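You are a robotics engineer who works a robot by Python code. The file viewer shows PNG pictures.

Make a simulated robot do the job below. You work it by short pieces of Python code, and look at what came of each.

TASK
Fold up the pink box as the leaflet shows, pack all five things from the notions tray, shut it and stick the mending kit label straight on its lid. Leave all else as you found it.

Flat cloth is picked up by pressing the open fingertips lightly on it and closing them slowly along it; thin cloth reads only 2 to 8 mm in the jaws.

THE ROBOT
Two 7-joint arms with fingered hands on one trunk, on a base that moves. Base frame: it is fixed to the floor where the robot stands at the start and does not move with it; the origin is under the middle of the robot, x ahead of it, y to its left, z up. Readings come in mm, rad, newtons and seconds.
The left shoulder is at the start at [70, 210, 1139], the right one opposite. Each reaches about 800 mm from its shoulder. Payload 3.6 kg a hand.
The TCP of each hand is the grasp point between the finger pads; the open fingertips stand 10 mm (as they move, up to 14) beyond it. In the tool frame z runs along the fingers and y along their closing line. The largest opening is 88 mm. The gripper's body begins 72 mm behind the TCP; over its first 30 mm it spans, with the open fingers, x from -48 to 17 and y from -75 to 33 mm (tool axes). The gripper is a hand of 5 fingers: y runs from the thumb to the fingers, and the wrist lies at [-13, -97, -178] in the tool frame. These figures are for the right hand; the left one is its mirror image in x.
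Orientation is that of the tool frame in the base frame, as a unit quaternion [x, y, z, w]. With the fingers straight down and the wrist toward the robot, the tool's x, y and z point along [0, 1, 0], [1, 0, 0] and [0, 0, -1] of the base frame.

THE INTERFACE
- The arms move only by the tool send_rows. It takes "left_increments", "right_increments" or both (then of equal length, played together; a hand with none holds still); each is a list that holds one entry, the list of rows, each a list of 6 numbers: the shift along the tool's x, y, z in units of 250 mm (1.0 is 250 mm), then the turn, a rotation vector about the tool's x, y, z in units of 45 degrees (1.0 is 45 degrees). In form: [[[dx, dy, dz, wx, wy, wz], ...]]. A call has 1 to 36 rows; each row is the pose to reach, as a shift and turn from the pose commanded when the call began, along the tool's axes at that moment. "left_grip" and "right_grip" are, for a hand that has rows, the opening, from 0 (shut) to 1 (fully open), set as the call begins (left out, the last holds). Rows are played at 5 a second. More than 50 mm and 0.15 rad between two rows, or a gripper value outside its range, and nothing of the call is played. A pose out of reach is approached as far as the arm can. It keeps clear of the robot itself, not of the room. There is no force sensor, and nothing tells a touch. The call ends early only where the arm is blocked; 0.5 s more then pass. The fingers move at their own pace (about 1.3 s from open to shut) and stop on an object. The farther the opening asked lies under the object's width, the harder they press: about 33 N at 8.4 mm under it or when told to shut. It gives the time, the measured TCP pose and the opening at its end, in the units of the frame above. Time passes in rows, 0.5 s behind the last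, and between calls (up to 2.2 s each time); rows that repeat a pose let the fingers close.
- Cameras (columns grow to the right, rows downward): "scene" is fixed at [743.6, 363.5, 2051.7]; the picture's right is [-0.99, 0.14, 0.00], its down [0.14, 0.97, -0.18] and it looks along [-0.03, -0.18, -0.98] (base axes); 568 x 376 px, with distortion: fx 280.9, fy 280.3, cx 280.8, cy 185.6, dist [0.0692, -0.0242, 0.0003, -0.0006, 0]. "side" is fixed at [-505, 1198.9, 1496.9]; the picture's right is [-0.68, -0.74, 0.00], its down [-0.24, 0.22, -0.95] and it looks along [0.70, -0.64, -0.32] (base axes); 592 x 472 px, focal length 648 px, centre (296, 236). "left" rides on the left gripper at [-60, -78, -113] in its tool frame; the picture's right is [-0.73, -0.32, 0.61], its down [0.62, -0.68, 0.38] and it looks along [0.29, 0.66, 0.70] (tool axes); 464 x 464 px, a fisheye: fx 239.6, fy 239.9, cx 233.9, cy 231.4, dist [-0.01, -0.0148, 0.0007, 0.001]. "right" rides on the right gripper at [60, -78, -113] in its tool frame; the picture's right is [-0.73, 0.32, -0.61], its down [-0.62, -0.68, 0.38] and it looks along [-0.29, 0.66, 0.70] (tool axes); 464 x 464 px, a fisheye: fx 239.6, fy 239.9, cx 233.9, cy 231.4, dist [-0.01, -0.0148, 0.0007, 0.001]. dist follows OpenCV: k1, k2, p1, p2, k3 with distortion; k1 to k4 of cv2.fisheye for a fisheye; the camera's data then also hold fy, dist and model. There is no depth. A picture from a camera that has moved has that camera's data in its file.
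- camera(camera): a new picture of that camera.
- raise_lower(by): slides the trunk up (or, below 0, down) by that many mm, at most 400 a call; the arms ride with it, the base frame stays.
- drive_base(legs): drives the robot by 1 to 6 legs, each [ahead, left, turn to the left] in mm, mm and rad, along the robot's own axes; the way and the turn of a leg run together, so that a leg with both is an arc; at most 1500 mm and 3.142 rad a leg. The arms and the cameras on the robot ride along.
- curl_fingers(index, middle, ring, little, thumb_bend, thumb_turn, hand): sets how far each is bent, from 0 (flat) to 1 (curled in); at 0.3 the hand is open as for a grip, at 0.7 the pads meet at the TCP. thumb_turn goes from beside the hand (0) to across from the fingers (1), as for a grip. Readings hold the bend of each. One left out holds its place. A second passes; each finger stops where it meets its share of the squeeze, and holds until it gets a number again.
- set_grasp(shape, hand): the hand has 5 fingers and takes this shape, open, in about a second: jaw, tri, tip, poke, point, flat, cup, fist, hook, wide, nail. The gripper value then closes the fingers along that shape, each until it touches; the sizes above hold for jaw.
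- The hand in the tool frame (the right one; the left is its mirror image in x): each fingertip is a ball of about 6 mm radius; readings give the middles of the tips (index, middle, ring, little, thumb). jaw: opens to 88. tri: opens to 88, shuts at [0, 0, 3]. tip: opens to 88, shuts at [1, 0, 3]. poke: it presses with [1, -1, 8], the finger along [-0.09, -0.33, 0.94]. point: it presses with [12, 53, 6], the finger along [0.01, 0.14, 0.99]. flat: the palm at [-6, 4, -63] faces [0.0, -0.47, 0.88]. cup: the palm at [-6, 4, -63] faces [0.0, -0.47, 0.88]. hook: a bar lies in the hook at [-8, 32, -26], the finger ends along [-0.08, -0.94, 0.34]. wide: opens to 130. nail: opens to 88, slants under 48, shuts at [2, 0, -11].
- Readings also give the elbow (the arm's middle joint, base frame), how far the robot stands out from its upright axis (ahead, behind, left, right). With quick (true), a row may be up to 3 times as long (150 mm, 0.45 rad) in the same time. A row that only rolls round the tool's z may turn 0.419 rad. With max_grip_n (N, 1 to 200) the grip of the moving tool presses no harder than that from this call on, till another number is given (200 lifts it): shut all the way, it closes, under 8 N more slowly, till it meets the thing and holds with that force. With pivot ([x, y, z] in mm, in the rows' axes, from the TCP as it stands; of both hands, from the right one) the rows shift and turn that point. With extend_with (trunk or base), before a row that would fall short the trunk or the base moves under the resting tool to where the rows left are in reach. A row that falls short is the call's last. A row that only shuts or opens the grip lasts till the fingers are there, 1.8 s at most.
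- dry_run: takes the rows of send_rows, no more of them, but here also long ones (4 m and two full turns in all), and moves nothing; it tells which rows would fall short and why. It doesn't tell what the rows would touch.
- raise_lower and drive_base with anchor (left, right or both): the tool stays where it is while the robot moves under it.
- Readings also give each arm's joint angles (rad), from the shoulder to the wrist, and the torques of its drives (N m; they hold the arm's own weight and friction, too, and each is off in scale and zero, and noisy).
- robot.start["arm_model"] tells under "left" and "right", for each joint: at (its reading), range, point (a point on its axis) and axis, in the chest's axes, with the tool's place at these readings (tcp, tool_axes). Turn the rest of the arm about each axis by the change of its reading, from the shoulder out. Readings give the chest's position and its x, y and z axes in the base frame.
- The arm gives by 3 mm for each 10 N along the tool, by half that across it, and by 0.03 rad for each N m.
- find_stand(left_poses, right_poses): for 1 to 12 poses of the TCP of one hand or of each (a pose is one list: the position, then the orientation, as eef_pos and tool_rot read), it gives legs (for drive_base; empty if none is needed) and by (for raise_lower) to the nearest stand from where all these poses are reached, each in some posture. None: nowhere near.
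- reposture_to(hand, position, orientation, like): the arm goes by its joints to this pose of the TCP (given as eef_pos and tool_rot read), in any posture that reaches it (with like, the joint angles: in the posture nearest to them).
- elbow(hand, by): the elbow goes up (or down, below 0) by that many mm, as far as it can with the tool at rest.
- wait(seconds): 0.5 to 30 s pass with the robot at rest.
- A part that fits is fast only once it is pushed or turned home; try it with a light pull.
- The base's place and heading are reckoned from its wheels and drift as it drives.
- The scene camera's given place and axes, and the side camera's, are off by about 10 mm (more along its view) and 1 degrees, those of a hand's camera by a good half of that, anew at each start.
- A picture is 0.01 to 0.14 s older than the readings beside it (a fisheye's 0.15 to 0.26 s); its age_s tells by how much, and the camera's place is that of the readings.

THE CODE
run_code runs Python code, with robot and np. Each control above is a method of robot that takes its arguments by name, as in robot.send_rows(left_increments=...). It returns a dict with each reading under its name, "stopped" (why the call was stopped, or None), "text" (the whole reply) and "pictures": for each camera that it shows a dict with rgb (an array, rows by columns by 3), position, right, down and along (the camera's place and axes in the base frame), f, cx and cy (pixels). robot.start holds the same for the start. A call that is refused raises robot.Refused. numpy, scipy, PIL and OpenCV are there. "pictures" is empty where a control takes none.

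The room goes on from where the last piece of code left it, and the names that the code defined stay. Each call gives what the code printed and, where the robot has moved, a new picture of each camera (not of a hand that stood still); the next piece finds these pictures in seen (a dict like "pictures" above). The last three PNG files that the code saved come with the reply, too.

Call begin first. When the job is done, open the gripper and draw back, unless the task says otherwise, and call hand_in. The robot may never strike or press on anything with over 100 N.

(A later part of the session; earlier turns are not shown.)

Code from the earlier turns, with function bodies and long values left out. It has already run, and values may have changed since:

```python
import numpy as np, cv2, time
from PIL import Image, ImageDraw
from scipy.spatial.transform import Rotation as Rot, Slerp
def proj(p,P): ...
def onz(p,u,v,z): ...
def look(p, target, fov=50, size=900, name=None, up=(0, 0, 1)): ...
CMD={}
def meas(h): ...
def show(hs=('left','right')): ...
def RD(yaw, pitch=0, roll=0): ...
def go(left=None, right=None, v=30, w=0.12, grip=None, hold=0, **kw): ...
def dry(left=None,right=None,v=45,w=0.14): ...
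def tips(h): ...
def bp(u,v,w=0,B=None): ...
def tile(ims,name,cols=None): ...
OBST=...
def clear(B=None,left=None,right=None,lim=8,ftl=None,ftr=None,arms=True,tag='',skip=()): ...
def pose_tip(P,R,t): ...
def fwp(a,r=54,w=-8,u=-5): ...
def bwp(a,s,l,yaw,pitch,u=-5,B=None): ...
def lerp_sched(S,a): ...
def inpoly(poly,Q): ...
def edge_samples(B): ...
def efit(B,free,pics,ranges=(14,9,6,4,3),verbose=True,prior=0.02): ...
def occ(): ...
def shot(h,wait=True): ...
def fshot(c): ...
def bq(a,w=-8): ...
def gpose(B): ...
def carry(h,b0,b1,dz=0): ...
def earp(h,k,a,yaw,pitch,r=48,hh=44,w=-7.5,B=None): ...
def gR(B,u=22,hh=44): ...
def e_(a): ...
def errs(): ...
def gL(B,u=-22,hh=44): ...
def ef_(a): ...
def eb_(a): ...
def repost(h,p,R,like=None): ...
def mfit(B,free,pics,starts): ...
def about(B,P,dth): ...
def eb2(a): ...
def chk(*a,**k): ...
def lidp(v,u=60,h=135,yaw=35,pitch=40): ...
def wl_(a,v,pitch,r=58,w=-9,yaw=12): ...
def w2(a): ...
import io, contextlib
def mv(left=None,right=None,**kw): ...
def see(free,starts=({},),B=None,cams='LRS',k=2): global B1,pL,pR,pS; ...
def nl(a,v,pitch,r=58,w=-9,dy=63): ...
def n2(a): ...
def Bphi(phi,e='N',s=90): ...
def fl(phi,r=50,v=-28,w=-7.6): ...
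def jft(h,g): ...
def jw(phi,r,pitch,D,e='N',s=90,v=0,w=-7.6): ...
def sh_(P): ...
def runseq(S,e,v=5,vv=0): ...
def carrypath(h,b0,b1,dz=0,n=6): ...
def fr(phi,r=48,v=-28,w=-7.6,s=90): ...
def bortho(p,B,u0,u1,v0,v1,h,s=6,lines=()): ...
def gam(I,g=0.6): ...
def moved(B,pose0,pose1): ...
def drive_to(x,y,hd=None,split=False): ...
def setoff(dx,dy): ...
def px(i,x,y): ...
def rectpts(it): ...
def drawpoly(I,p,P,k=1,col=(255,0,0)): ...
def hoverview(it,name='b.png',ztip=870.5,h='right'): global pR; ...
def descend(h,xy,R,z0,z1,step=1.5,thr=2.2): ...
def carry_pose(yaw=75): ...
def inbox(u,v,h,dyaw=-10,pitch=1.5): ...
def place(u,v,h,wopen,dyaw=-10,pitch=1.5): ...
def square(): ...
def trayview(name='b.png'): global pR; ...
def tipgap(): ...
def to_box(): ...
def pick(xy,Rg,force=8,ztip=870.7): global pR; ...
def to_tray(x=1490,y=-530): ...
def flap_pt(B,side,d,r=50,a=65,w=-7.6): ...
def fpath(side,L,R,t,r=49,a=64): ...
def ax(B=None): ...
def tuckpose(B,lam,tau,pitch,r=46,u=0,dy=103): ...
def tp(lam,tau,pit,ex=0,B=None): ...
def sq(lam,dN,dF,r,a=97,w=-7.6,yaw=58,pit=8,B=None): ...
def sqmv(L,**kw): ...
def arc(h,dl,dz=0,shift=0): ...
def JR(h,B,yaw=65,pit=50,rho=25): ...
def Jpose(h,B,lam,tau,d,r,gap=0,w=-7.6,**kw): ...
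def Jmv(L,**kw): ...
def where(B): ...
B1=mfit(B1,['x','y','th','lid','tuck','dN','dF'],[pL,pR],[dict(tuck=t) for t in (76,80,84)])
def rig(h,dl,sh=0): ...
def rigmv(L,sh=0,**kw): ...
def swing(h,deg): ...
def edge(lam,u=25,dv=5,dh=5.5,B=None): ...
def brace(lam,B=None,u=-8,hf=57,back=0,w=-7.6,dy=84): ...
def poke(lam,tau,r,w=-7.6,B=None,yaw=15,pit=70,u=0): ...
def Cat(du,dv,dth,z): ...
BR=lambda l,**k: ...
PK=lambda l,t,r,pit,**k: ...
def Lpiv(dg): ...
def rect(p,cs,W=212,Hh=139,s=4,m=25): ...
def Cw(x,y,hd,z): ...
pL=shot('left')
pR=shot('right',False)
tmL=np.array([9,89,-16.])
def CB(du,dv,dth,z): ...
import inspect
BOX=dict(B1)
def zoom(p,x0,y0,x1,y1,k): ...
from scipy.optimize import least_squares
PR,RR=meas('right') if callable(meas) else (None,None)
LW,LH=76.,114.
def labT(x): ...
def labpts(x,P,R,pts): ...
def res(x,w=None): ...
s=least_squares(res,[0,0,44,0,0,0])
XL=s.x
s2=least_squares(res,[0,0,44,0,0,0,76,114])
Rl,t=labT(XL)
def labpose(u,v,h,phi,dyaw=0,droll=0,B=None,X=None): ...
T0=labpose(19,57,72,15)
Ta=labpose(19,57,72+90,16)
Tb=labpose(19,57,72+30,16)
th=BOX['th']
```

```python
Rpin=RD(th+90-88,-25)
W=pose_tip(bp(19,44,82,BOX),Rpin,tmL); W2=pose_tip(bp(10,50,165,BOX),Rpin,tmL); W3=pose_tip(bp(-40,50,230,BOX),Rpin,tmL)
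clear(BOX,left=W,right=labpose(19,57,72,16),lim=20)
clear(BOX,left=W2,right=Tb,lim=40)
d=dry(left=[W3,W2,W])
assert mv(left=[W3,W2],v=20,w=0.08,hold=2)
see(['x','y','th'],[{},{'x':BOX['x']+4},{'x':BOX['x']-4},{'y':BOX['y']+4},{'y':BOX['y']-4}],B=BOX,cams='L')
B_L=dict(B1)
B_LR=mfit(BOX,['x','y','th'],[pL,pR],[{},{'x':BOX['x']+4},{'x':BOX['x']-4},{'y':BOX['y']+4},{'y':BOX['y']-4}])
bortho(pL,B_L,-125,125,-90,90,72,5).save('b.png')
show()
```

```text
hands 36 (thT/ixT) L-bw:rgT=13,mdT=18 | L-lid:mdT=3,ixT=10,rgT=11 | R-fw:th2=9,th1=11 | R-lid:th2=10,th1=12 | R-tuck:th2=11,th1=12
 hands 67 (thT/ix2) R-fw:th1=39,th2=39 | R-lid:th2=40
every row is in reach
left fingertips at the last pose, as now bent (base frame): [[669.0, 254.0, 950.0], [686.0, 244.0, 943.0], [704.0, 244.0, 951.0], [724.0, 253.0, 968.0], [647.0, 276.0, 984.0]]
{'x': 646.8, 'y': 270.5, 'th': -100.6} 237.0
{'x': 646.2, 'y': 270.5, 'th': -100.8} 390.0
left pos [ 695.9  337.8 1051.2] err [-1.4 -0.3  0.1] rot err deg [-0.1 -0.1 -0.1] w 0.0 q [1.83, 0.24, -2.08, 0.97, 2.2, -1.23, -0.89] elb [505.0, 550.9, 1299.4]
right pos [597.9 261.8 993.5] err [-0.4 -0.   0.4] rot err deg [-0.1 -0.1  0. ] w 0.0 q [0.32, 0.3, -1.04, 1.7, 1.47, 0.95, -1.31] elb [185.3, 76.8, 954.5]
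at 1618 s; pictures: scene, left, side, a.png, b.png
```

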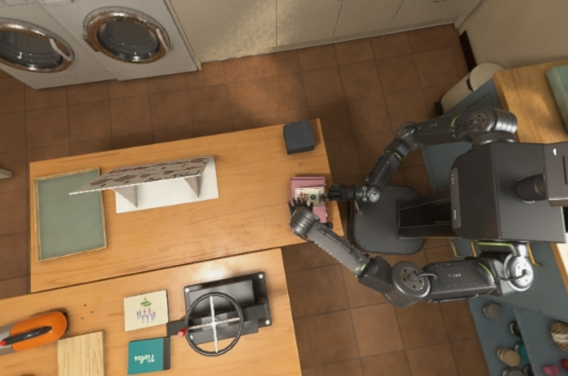

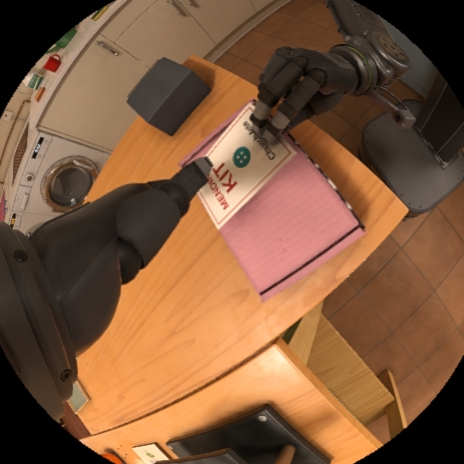

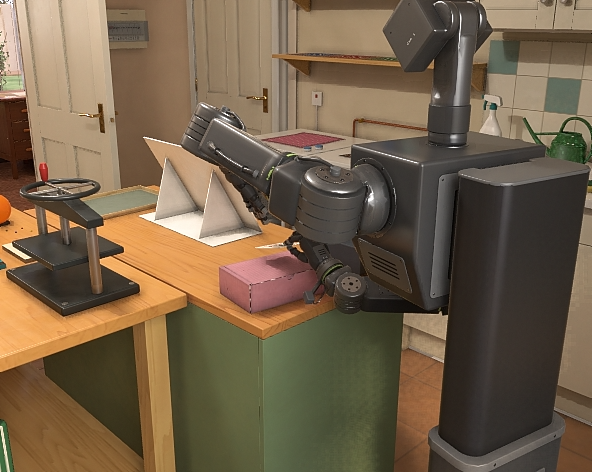

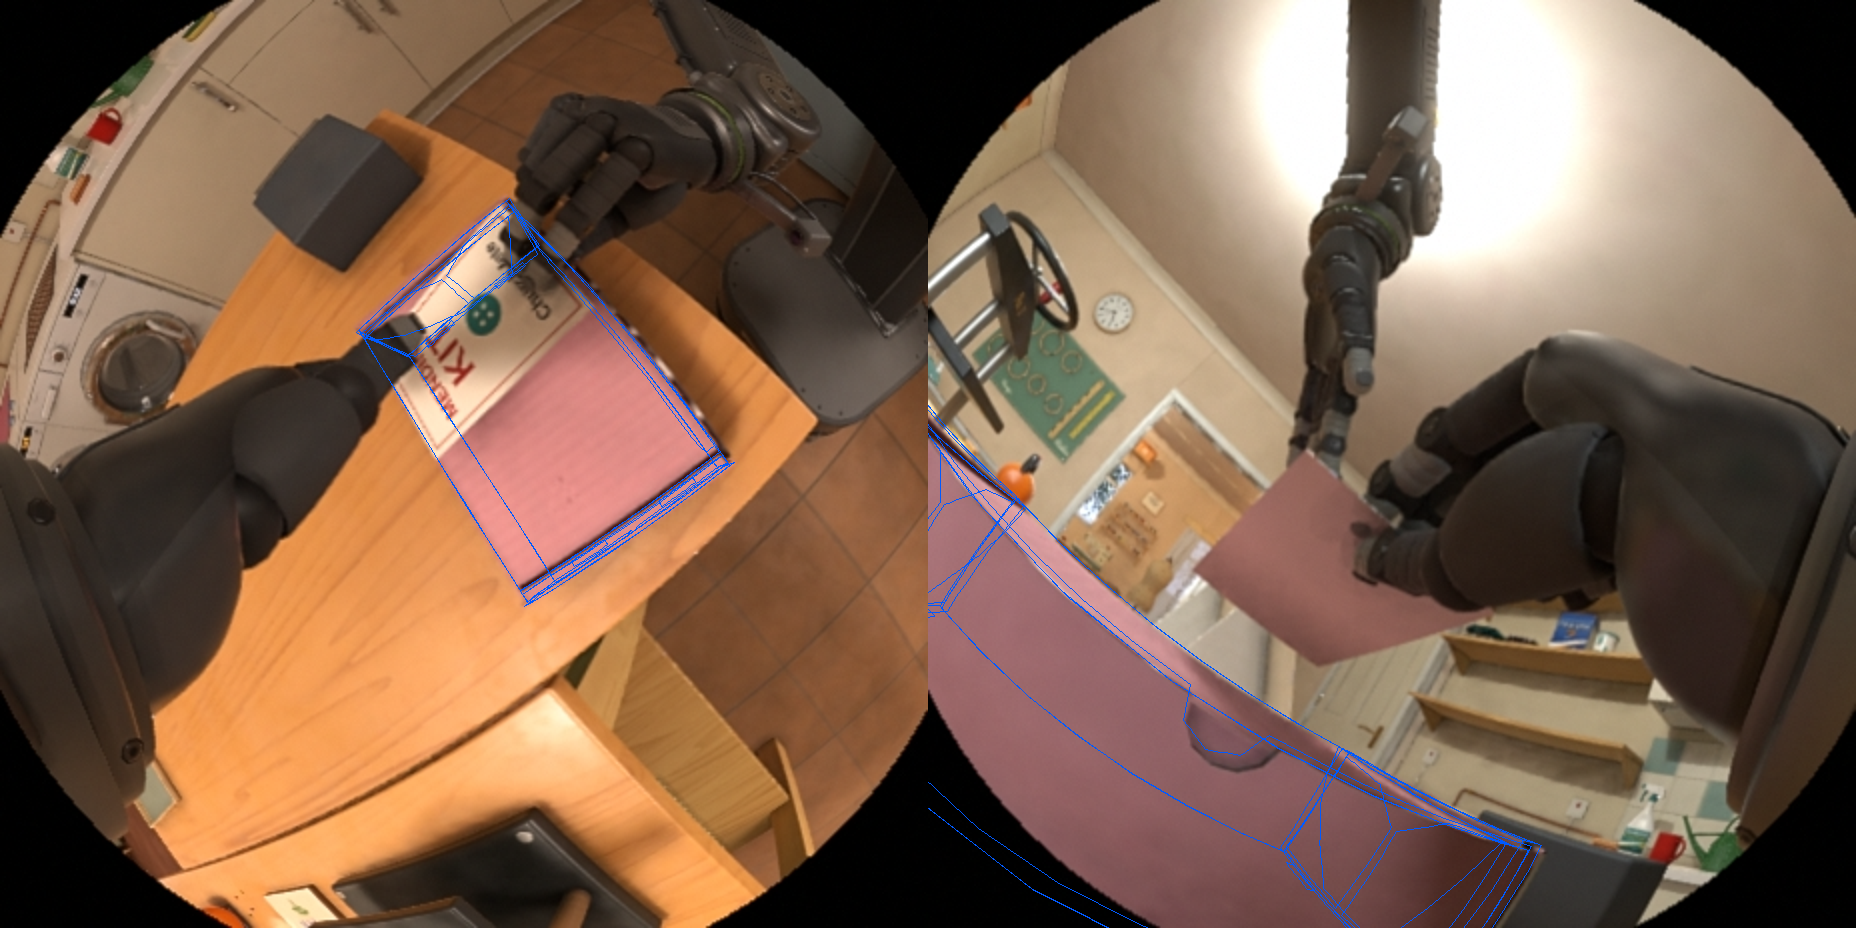

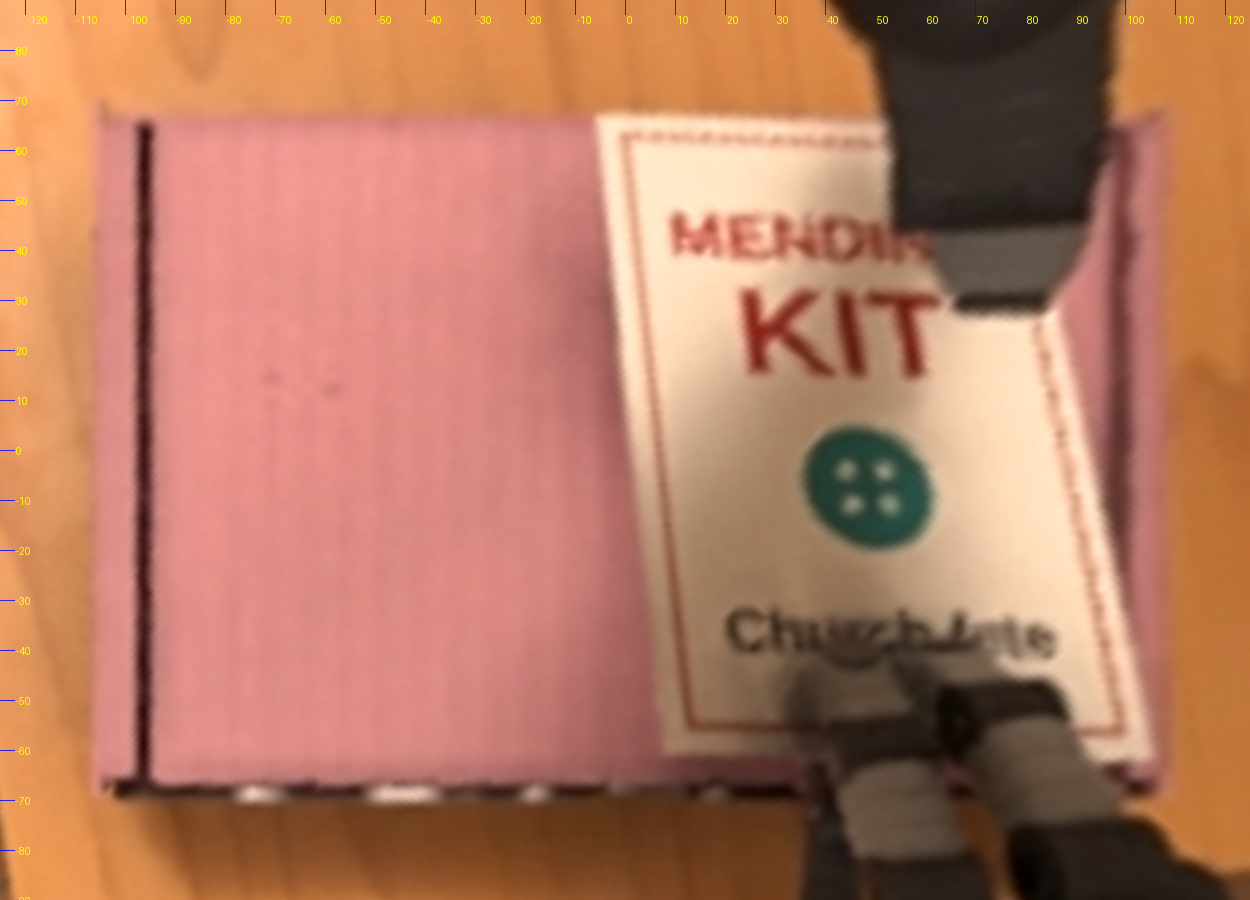

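```python
BOX=dict(B_L); BOX.update(x=646.5,y=270.5,th=-100.7)
def b2px(p,B,X,Y,u0=-125,v1=90,s=5,h=72): return proj(p,bp(u0+X/s,v1-Y/s,h,B))[0]
obsL=[b2px(pL,B_L,*q) for q in [(664,754),(596,114),(1157,760),(1060,318),(880,119)]]
print(obsL)
zoom(pR,120,210,300,345,6).save('a.png')
PR,RR=meas('right')
C=labpts(XL,PR,RR,[(38,-57),(38,57),(-38,57),(-38,-57)]); print(sh_(C)); print(proj(pL,C)); print(proj(pR,C))
robot.wait(seconds=0.5)
```

```text
[array([296.6, 152.7]), array([217.7, 229.6]), array([249.2, 101.4]), array([205.7, 153.7]), array([196.3, 193.3])]
[[-17.4 -53.5 133.7]
 [-17.8  56.2 102.5]
 [ 58.2  56.5 102.6]
 [ 58.6 -53.2 133.8]]
[[296.5 152.7]
 [217.7 230.7]
 [185.7 178.4]
 [247.5 101.3]]
[[191.3 224. ]
 [131.1 283.4]
 [195.1 330.8]
 [286.3 304.9]]
at 1619 s; pictures: scene, side, a.png
```

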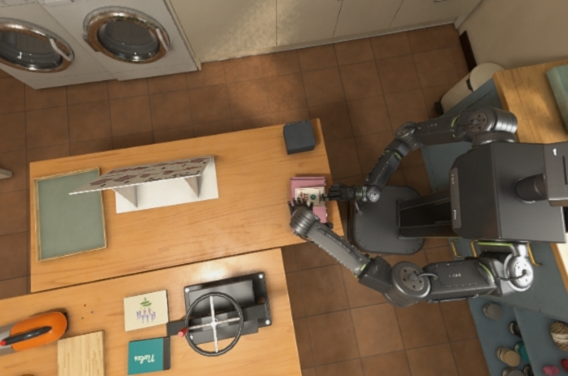

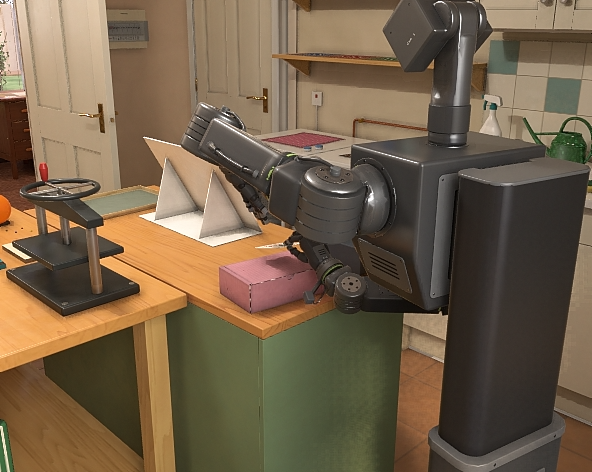

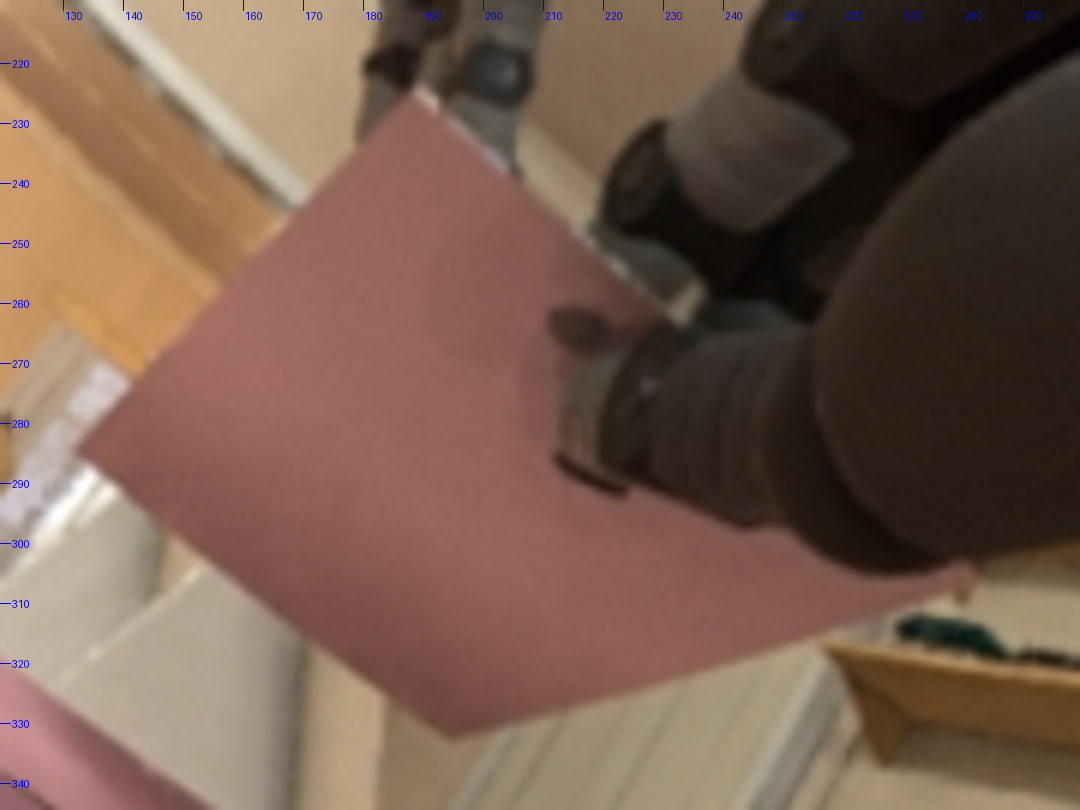

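```python
def dline(p,A,B,uv):
    s=np.linspace(0,1,400)[:,None]; q=proj(p,A+(B-A)*s); d=np.linalg.norm(q-uv,axis=1); i=min(max(d.argmin(),1),398); t=q[i+1]-q[i-1]; t/=np.linalg.norm(t); e=np.array(uv)-q[i]; return t[0]*e[1]-t[1]*e[0]
oR=np.array([(188.5,224.8),(132.2,284.8),(194.7,332.8),(282.5,306)])
def res2(x,useL=1,useR=1):
    W,H=(x[6],x[7]) if len(x)>6 else (LW,LH)
    C=labpts(x,PR,RR,[(W/2,-H/2),(W/2,H/2),(-W/2,H/2),(-W/2,-H/2)])
    r=list(useR*(proj(pR,C)-oR).ravel())
    r+=list(useL*(proj(pL,C[[0,1,3]])-np.array(obsL[:3])).ravel())
    r+=[useL*dline(pL,C[2],C[3],obsL[3]),useL*dline(pL,C[1],C[2],obsL[4])]
    return np.array(r)
for x0,kw in [(list(XL),{}),(list(XL)+[76,114],{}),(list(XL),dict(useL=0.01)),(list(XL),dict(useR=0.01))]:
    s=least_squares(res2,x0,kwargs=kw); W,H=(s.x[6],s.x[7]) if len(s.x)>6 else (LW,LH)
    print(kw,s.x,np.round(s.fun,1)); print(sh_(labpts(s.x,PR,RR,[(W/2,-H/2),(W/2,H/2),(-W/2,H/2),(-W/2,-H/2)])).ravel())
XL2=least_squares(res2,list(XL)).x
```

```text
{} [-4.1 -3.8 49.4  4.1 -2.3  3.7] [ 0.2 -0.3 -1.1 -0.   0.2  0.1  2.5  0.6  0.   1.5 -0.4  1.  -0.1  0.8  0.1  0.6]
[-18.2 -52.7 132.9 -17.   56.9 101.5  59.   55.8 100.6  57.7 -53.8 132. ]
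{} [ -3.9  -3.7  48.9   4.1  -2.3   3.7  74.7 112.8] [ 0.6  0.2 -0.4 -0.   0.1 -0.4  1.4 -0.1 -0.4  1.3 -0.1  0.1  0.4  1.4 -0.5 -0.1]
[-17.9 -52.5 132.9 -16.6  55.9 101.9  58.2  54.7 100.9  56.9 -53.7 132. ]
{'useL': 0.01} [-4.9 -2.2 52.4  4.3 -2.6  4.4] [-0.   0.  -0.  -0.1  0.   0.1  0.  -0.  -0.   0.  -0.   0.  -0.   0.   0.   0. ]
[-17.9 -49.  134.5 -16.1  60.5 102.6  59.9  58.7 100.8  58.1 -50.8 132.7]
{'useR': 0.01} [-4.8 -4.1 48.6  4.1 -2.   4.2] [ 0.   0.  -0.   0.   0.   0.   0.   0.  -0.  -0.  -0.   0.1  0.   0.1  0.1 -0.1]
[-17.2 -53.6 133.2 -16.6  56.  101.6  59.4  55.1 100.   58.8 -54.5 131.5]
at 1619 s; pictures: none, as the robot has not moved
```

```python
XL=XL2.copy()
Tc=labpose(19,57.3,72+8,16)
Wh=pose_tip(bp(0,50,125,BOX),Rpin,tmL)
clear(BOX,left=Wh,right=Tc,lim=30)
assert mv(right=[Tc],v=4,w=0.02,hold=1)
assert mv(left=[Wh],v=8,w=0.04,hold=2)
see(['x','y','th'],[{},{'x':BOX['x']+2},{'x':BOX['x']-2}],B=BOX,cams='L')
bortho(pL,B1,-125,125,-90,90,72,5).save('b.png')
PR,RR=meas('right')
C=labpts(XL,PR,RR,[(38,-57),(38,57),(-38,57),(-38,-57)]); print(sh_(C)); print(proj(pL,C)); print(proj(pR,C))
zoom(pR,120,210,300,345,6).save('c.png')
show()
```

```text
hands 60 (thT/ix2) R-fw:th1=20,th2=20 | R-lid:th2=21,th1=21,thT=30 | R-tuck:th2=22,th1=22
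{'x': 646.7, 'y': 267.0, 'th': -101.1} 169.0
[[-17.6 -53.  110.3]
 [-17.2  56.5  78.4]
 [ 58.8  56.2  78.6]
 [ 58.4 -53.2 110.5]]
[[287.1 135.2]
 [206.6 219.7]
 [175.4 166.7]
 [237.4  85.7]]
[[189.6 225.5]
 [131.6 285.2]
 [195.2 333.1]
 [285.  306.9]]
left pos [ 699.8  346.8 1011.4] err [ 0.1 -2.2  0.3] rot err deg [-0.1 -0.1  0. ] w 0.0 q [1.78, 0.25, -2.12, 0.98, 2.2, -1.16, -0.92] elb [508.8, 559.3, 1281.4]
right pos [597.9 261.2 971.4] err [-1.1 -1.2 -1. ] rot err deg [-0.1  0.3 -0.2] w 0.0 q [0.32, 0.3, -1.06, 1.63, 1.43, 0.96, -1.25] elb [185.3, 83.0, 952.0]
at 1624 s; pictures: scene, right, left, side, a.png, b.png, c.png
```

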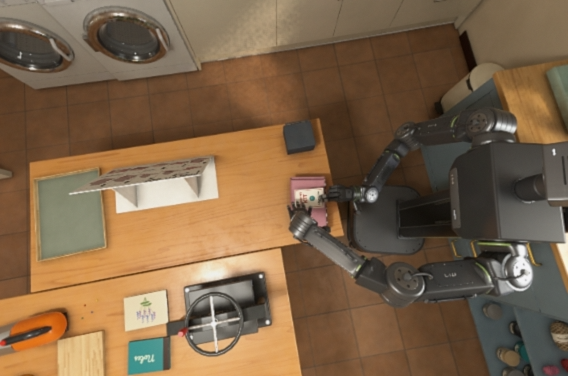

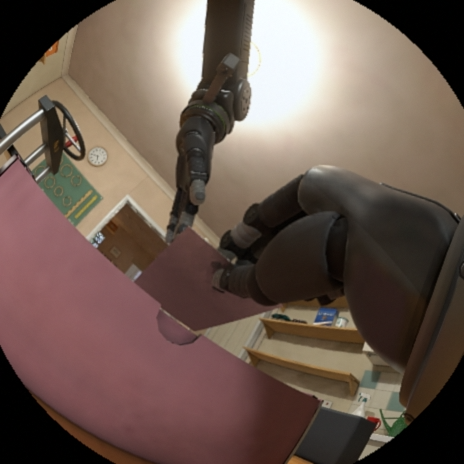

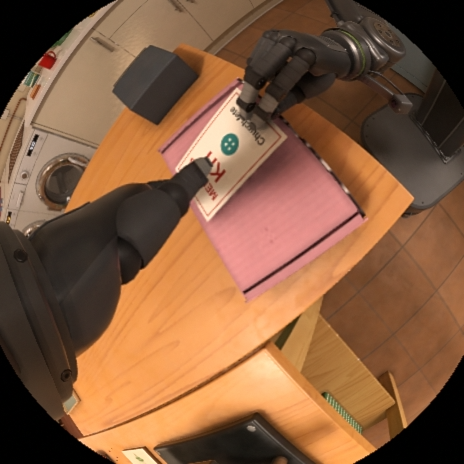

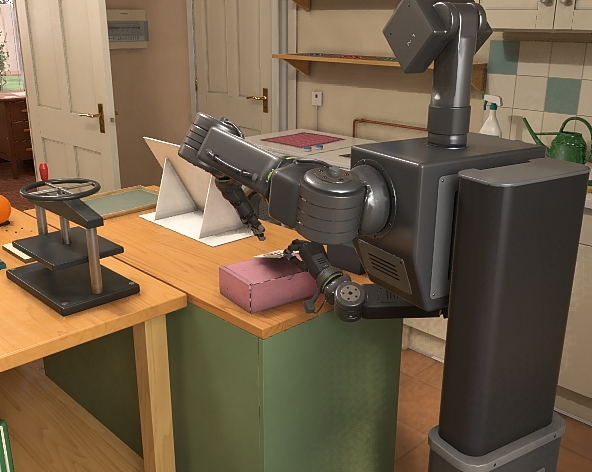

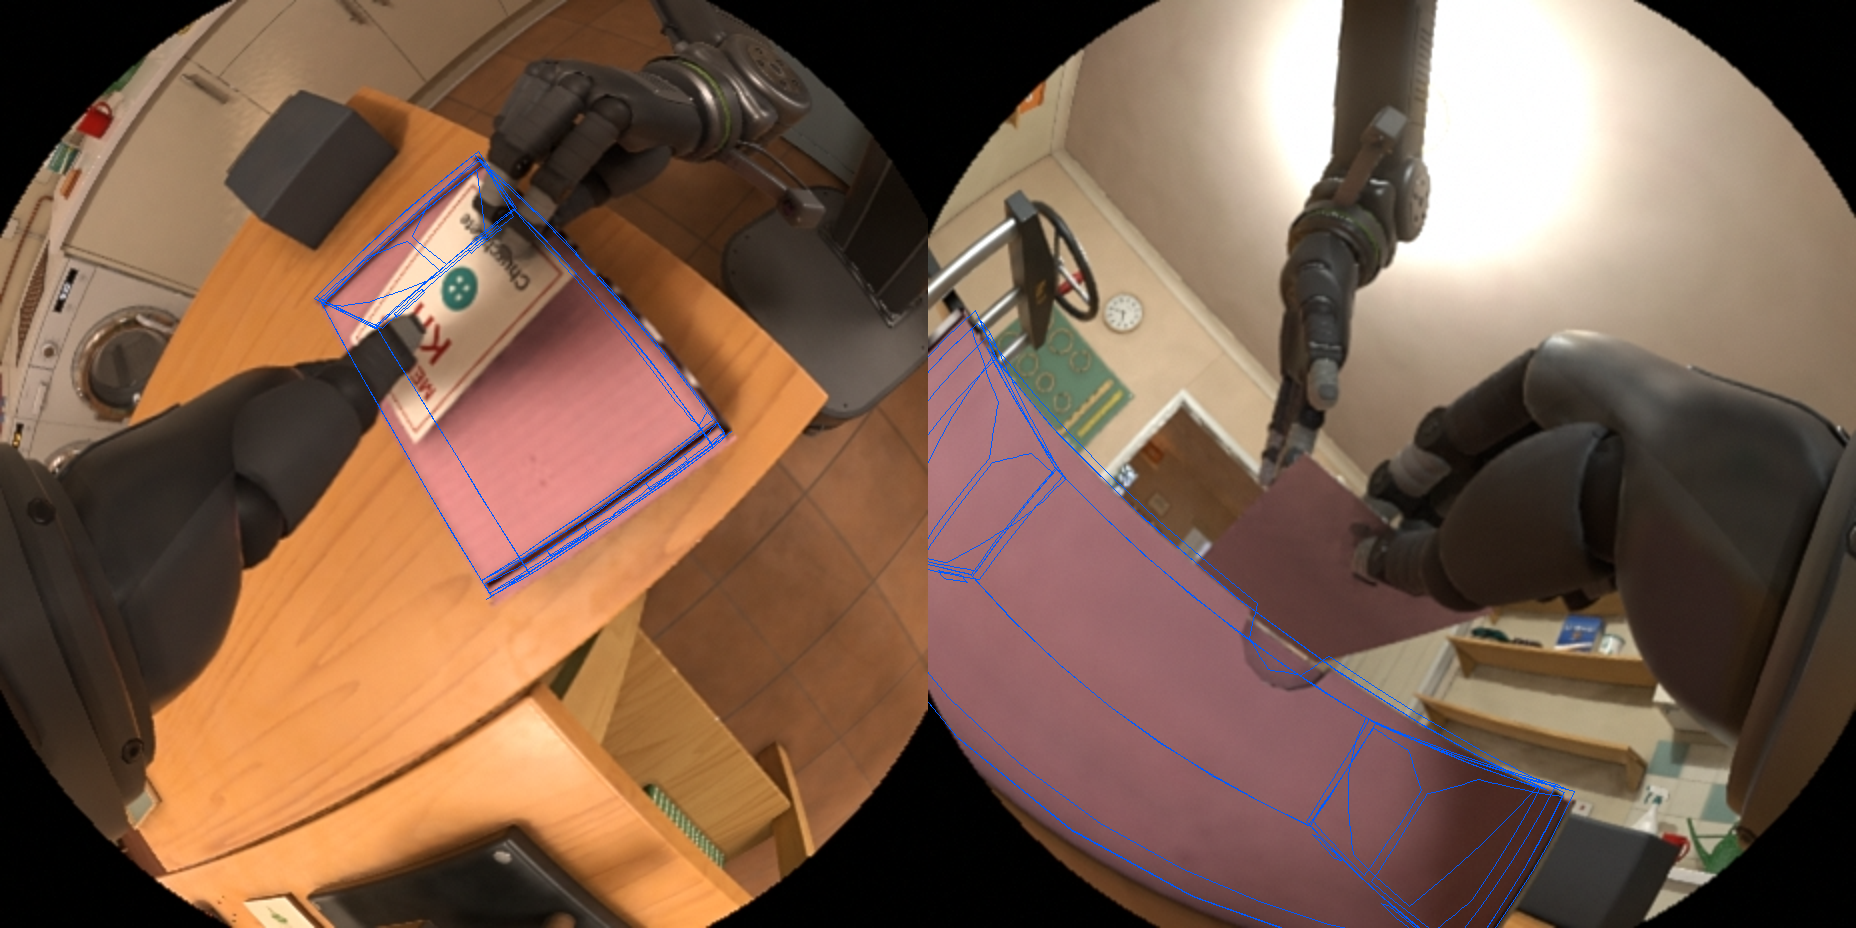

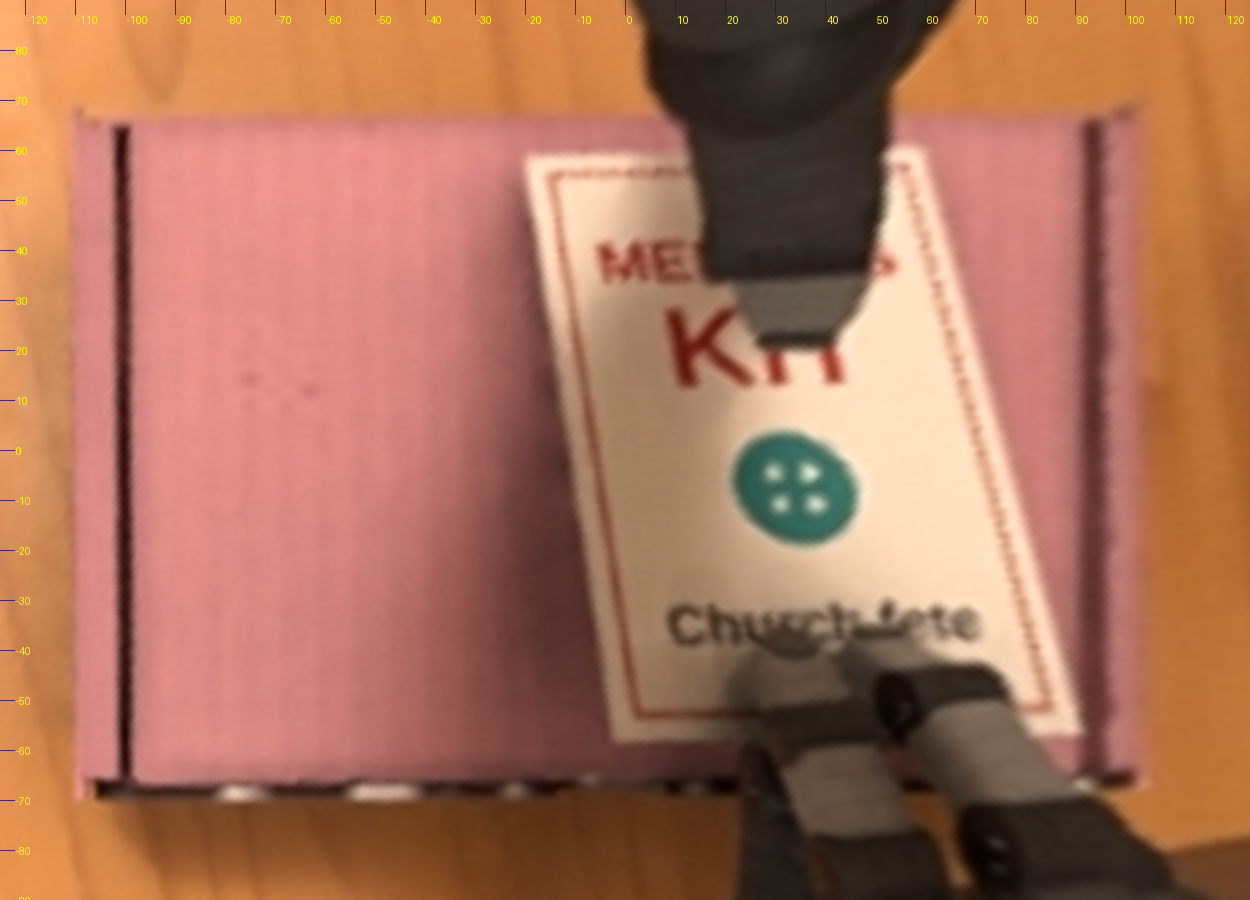

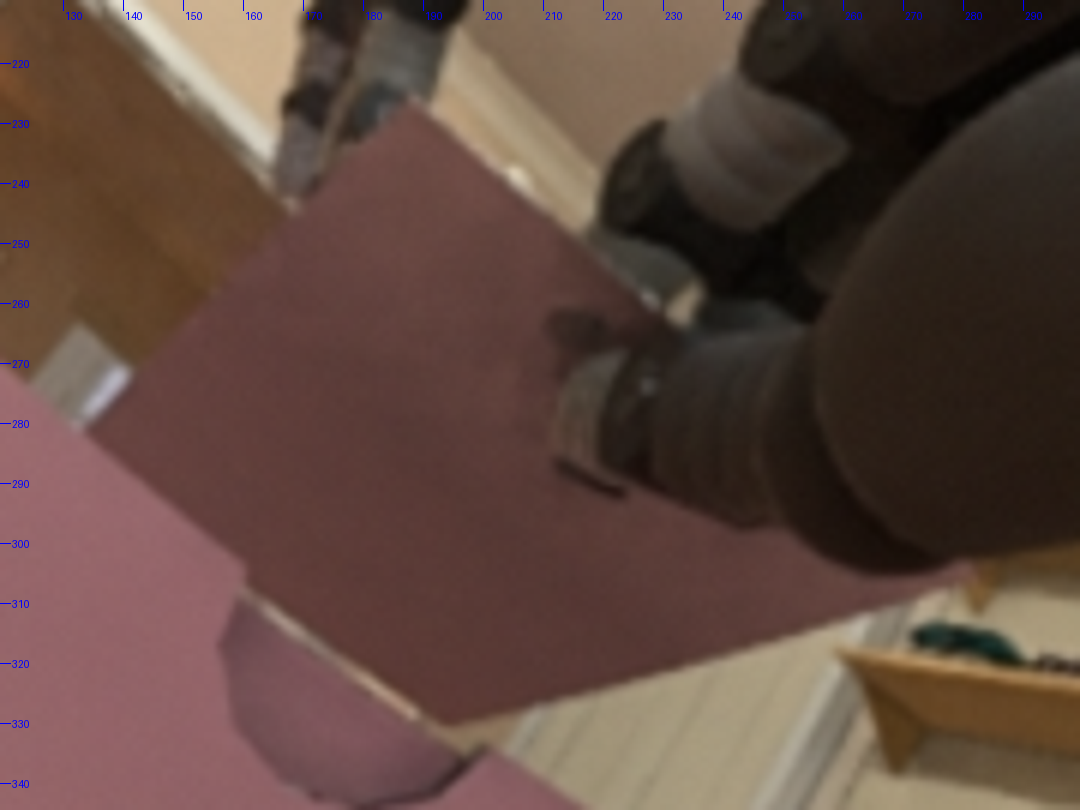

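```python
Bt=dict(B1)
oL=np.array([b2px(pL,Bt,*q) for q in [(614,742),(526,155),(922,145),(1083,733)]])
def res3(x,useL=1,useR=1):
    W,H=(x[6],x[7]) if len(x)>6 else (75.4,113.5)
    C=labpts(x,PR,RR,[(W/2,-H/2),(W/2,H/2),(-W/2,H/2),(-W/2,-H/2)])
    r=list(useR*(proj(pR,C[[0,2,3]])-np.array([(188,226),(193.5,330.6),(283,305.5)])).ravel())+[useR*dline(pR,C[0],C[1],(140,273))]
    r+=list(useL*(proj(pL,C)-oL).ravel())
    return np.array(r)
for x0,kw in [(list(XL),{}),(list(XL),dict(useL=0.01)),(list(XL),dict(useR=0.01))]:
    s=least_squares(res3,x0,kwargs=kw); W,H=75.4,113.5
    print(kw,s.x,np.round(s.fun,1)); print(sh_(labpts(s.x,PR,RR,[(W/2,-H/2),(W/2,H/2),(-W/2,H/2),(-W/2,-H/2)])).ravel())
XL3=least_squares(res3,list(XL)).x
# lid corners as seen
for q in [(130,121),(1085,119),(1085,773),(131,783)]:
    u,v=b2px(pL,Bt,*q); print(sh_(onz(pL,u,v,863+72)))
```

```text
{} [-2.7 -2.9 50.3  3.5 -1.5  2.7] [ 0.2 -0.   0.1 -0.4 -0.5 -0.1  0.5 -0.2 -0.1  0.3 -0.2  0.2  0.   0.3  0.2]
[-18.  -52.5 109.8 -19.   56.7  79.   56.4  57.7  80.3  57.4 -51.5 111.1]
{'useL': 0.01} [-2.4 -3.6 49.4  3.7 -1.4  2.3] [-0.  -0.1 -0.1 -0.1  0.   0.   0.2  0.  -0.   0.  -0.   0.  -0.   0.  -0. ]
[-18.2 -53.7 109.2 -19.4  55.5  78.2  56.   56.8  79.8  57.2 -52.4 110.8]
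{'useR': 0.01} [-2.4 -2.2 50.2  3.7 -1.6  2.5] [ 0.  -0.   0.  -0.  -0.  -0.   0.  -0.1  0.   0.1  0.  -0.1  0.   0.1 -0.1]
[-18.5 -52.4 110.5 -19.2  56.8  79.5  56.1  57.7  81.   56.9 -51.5 112. ]
[[-95.1  67.4  72. ]]
[[95.9 66.4 72. ]]
[[ 95.  -64.4  72. ]]
[[-95.9 -65.   72. ]]
at 1624 s; pictures: none, as the robot has not moved
```

```python
XL=XL3.copy()
Td=labpose(18.3,58.3,73,16)
print(Td[0]-CMD['right'][0])
assert mv(right=[Td],v=2,w=0.01,hold=2)
see([],B=BOX)
bortho(pL,BOX,-125,125,-90,90,72,5).save('b.png')
PR,RR=meas('right')
C=labpts(XL,PR,RR,[(38,-57),(38,57),(-38,57),(-38,-57)]); print(sh_(C)); print(proj(pL,C)); print(proj(pR,C))
zoom(pR,120,210,300,345,6).save('c.png')
show()
```

```text
[ 0.2 -0.1 -7.1]
[[-17.7 -52.  103.4]
 [-17.2  57.5  71.4]
 [ 58.8  57.1  71.3]
 [ 58.3 -52.3 103.3]]
[[288.  139.5]
 [209.4 220.9]
 [178.7 168.9]
 [239.7  90.2]]
[[190.4 227.2]
 [131.3 284.5]
 [194.9 331.5]
 [285.  307. ]]
left pos [ 699.8  346.8 1011.4] err [ 0.1 -2.2  0.3] rot err deg [-0.1 -0.1  0. ] w 0.0 q [1.78, 0.25, -2.12, 0.98, 2.2, -1.16, -0.92] elb [508.8, 559.3, 1281.4]
right pos [597.9 260.5 964.2] err [-1.2 -1.8 -1.1] rot err deg [ 0.1  0.3 -0.3] w 0.0 q [0.31, 0.28, -1.06, 1.61, 1.42, 0.99, -1.24] elb [181.7, 87.5, 950.1]
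at 1625 s; pictures: scene, right, side, a.png, b.png, c.png
```

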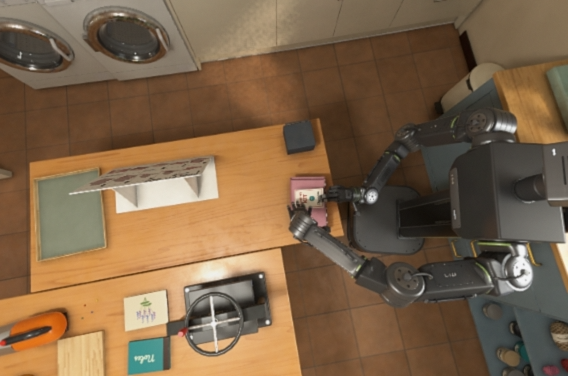

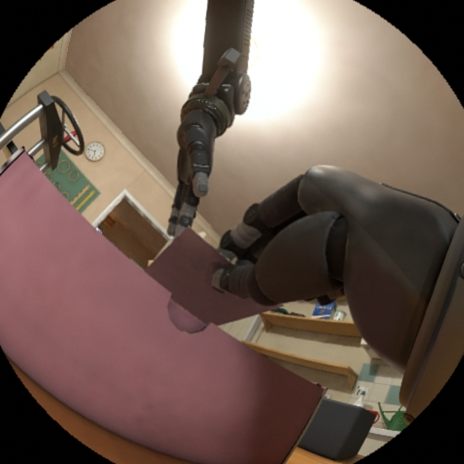

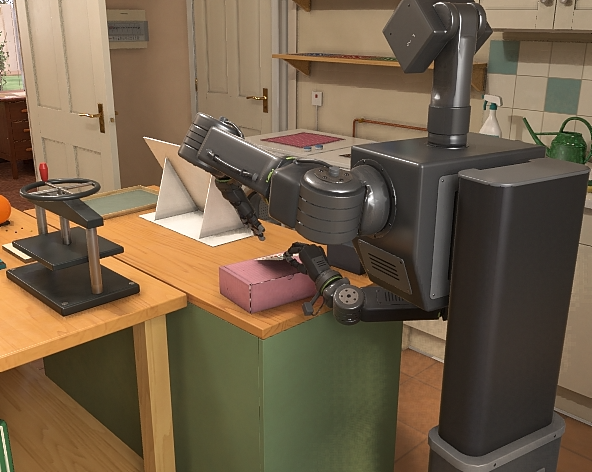

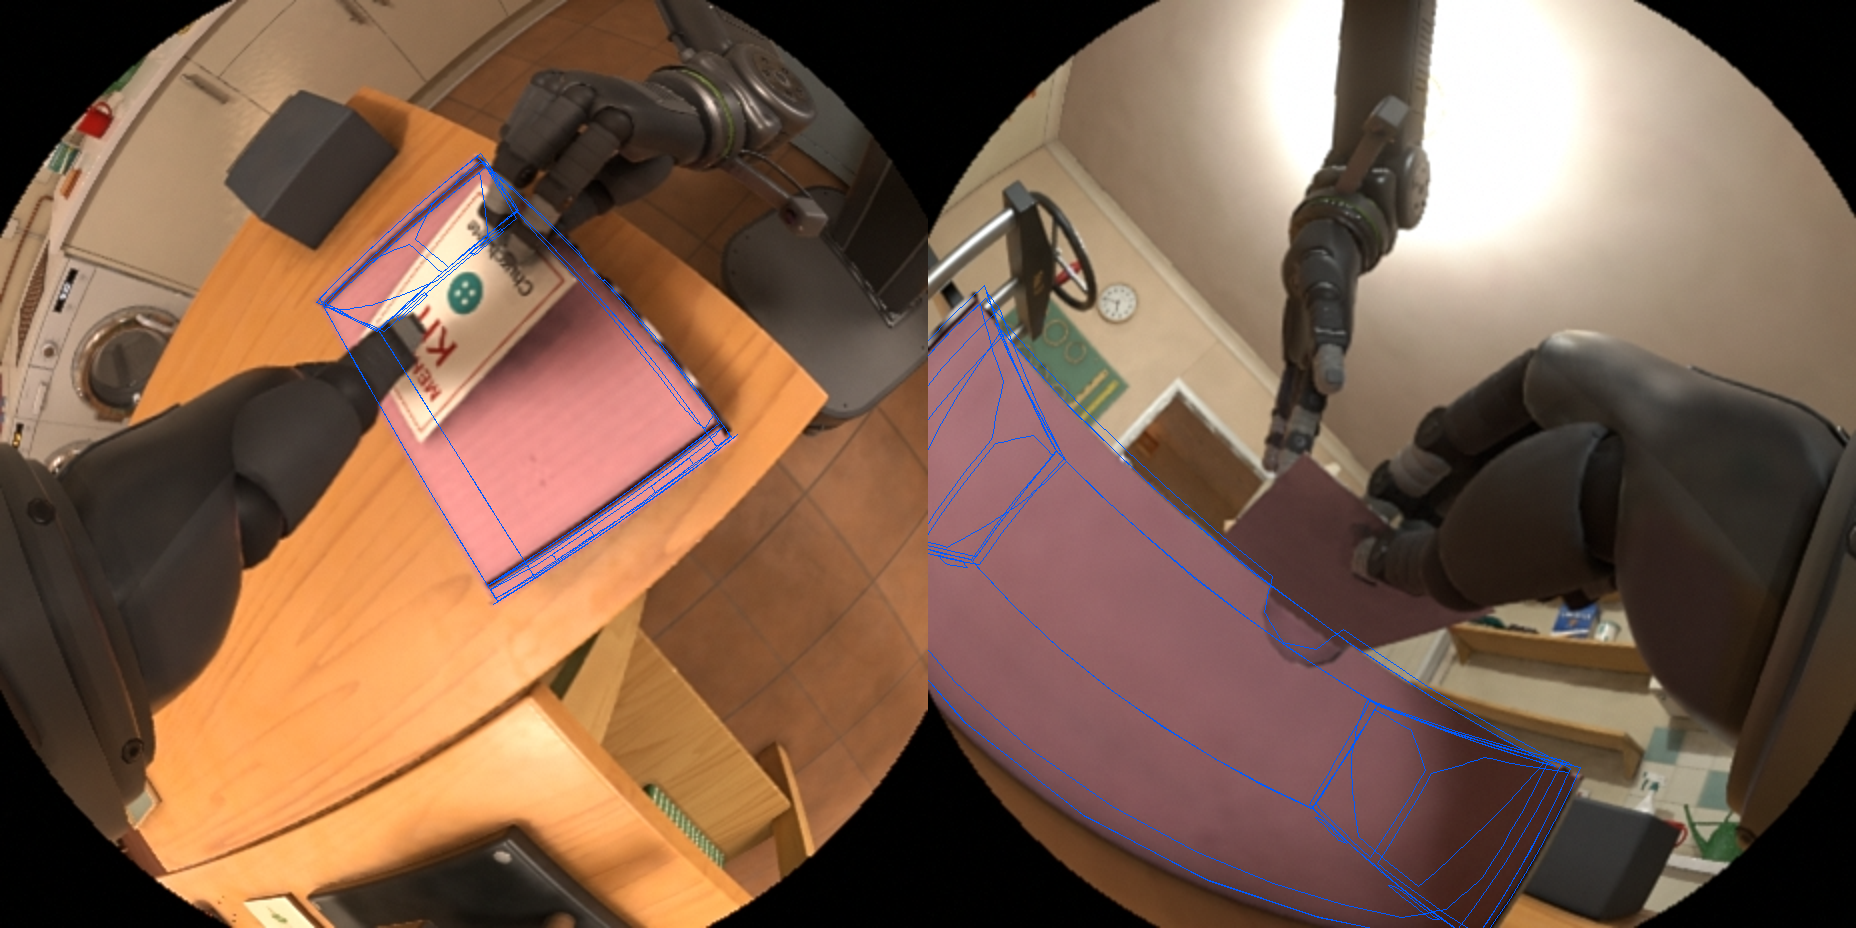

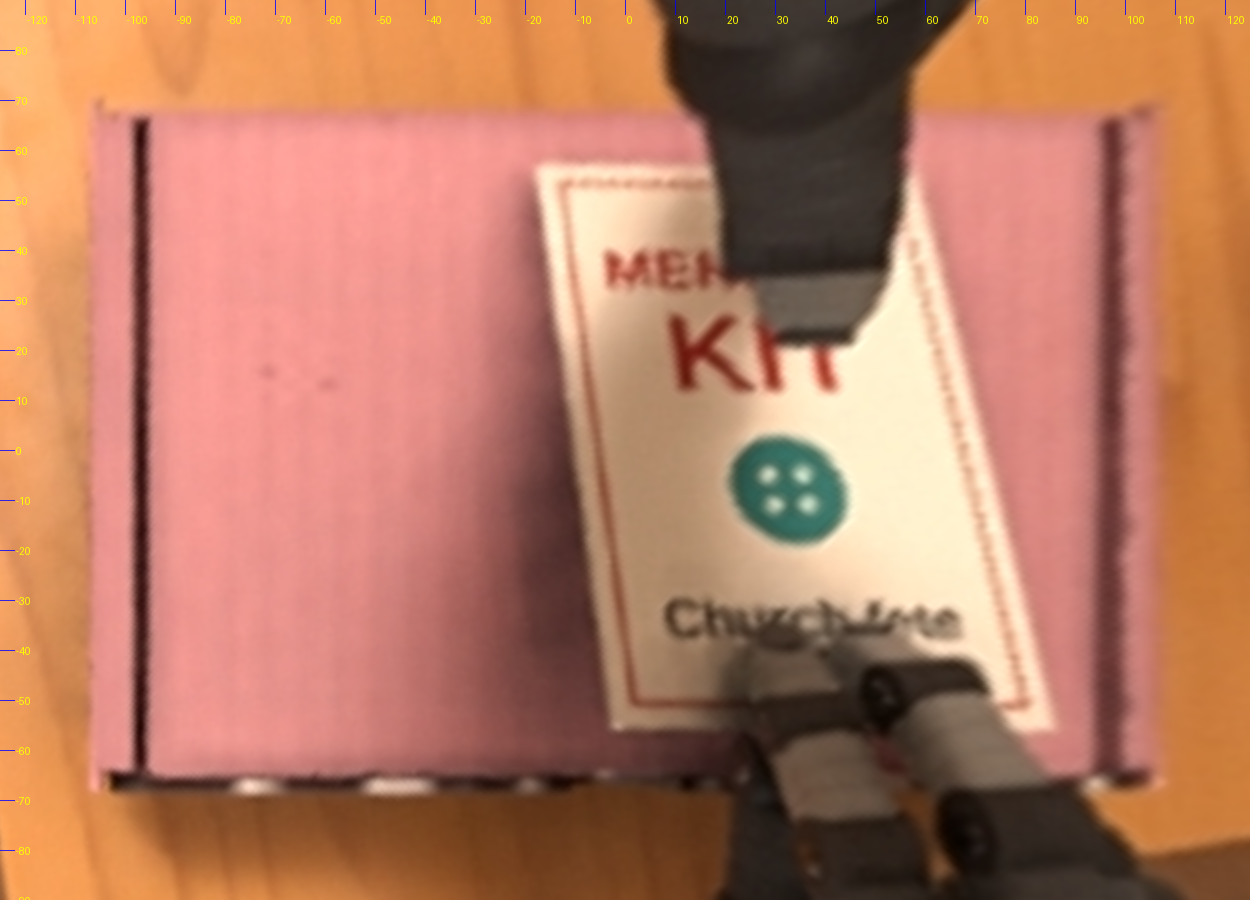

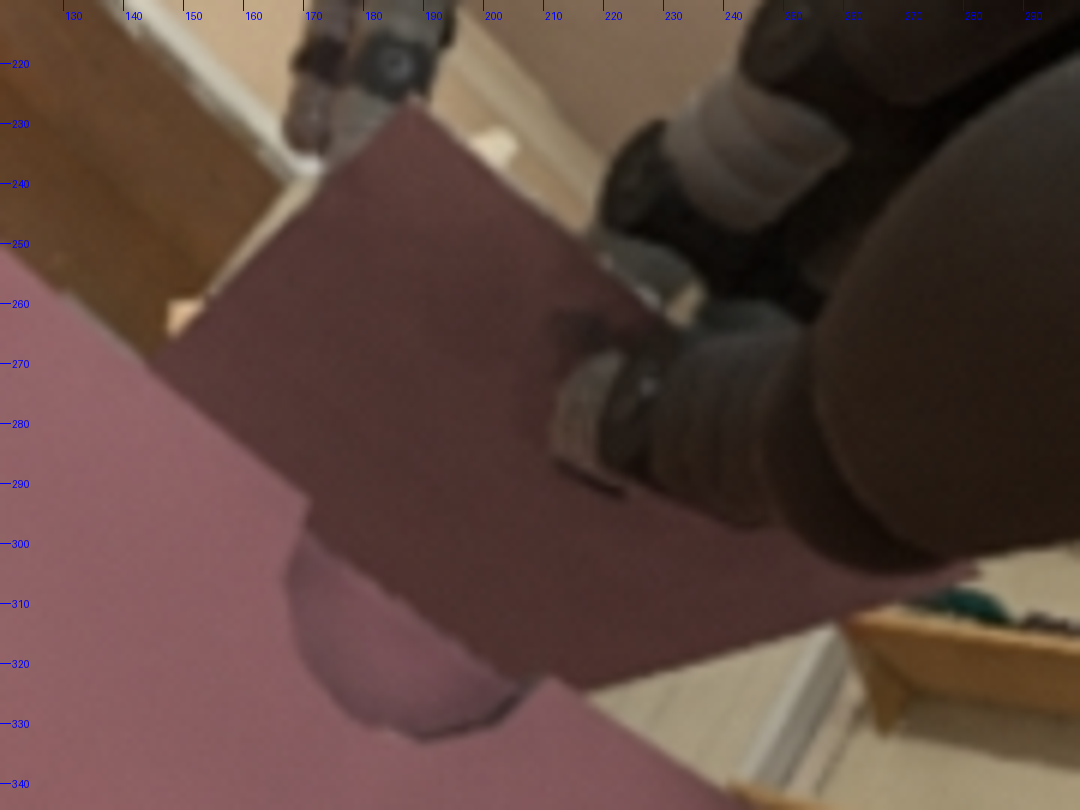

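```python
print(sh_(tips('left')))
W1=pose_tip(bp(20,48,105,BOX),Rpin,tmL); W2=pose_tip(bp(20,48,86,BOX),Rpin,tmL)
clear(BOX,left=W2,right=CMD['right'],lim=20)
assert mv(left=[W1,W2],v=5,w=0.03,hold=2)
print(sh_(tips('left')))
see([],B=BOX)
pS=fshot('side')
I1=Image.fromarray(look(pL,bp(20,40,75,BOX),fov=40,size=800)['rgb'])
I2=zoom(pS,235,225,325,285,10)
tile([I1,I2],'b.png'); show()
```

```text
[[ -7.   31.8 131.4]
 [  1.3  50.2 125.3]
 [ -2.6  68.3 132.4]
 [-16.6  87.4 148.8]
 [-24.3   6.  164.6]]
 hands 39 (thT/ixT) L-bw:rgT=16,mdT=19 | L-lid:mdT=8,ixT=15,rgT=15 | R-fw:th2=13,th1=14 | R-lid:th2=14,th1=15 | R-tuck:th2=15,th1=15
[[ 12.9  26.8  92.5]
 [ 22.9  46.9  86.9]
 [ 16.7  63.9  93. ]
 [  2.7  83.  109.4]
 [ -5.1   1.6 125.2]]
left pos [692.  328.5 972. ] err [-2.  -1.2 -0.1] rot err deg [-0.1 -0.1  0. ] w 0.0 q [1.68, 0.21, -2.09, 0.93, 2.15, -1.11, -0.9] elb [509.3, 539.2, 1256.7]
right pos [597.9 260.4 964.2] err [-1.2 -1.9 -1.1] rot err deg [ 0.1  0.3 -0.3] w 0.0 q [0.32, 0.29, -1.07, 1.6, 1.43, 1.0, -1.23] elb [186.3, 86.2, 954.1]
at 1628 s; pictures: scene, left, side, a.png, b.png
```

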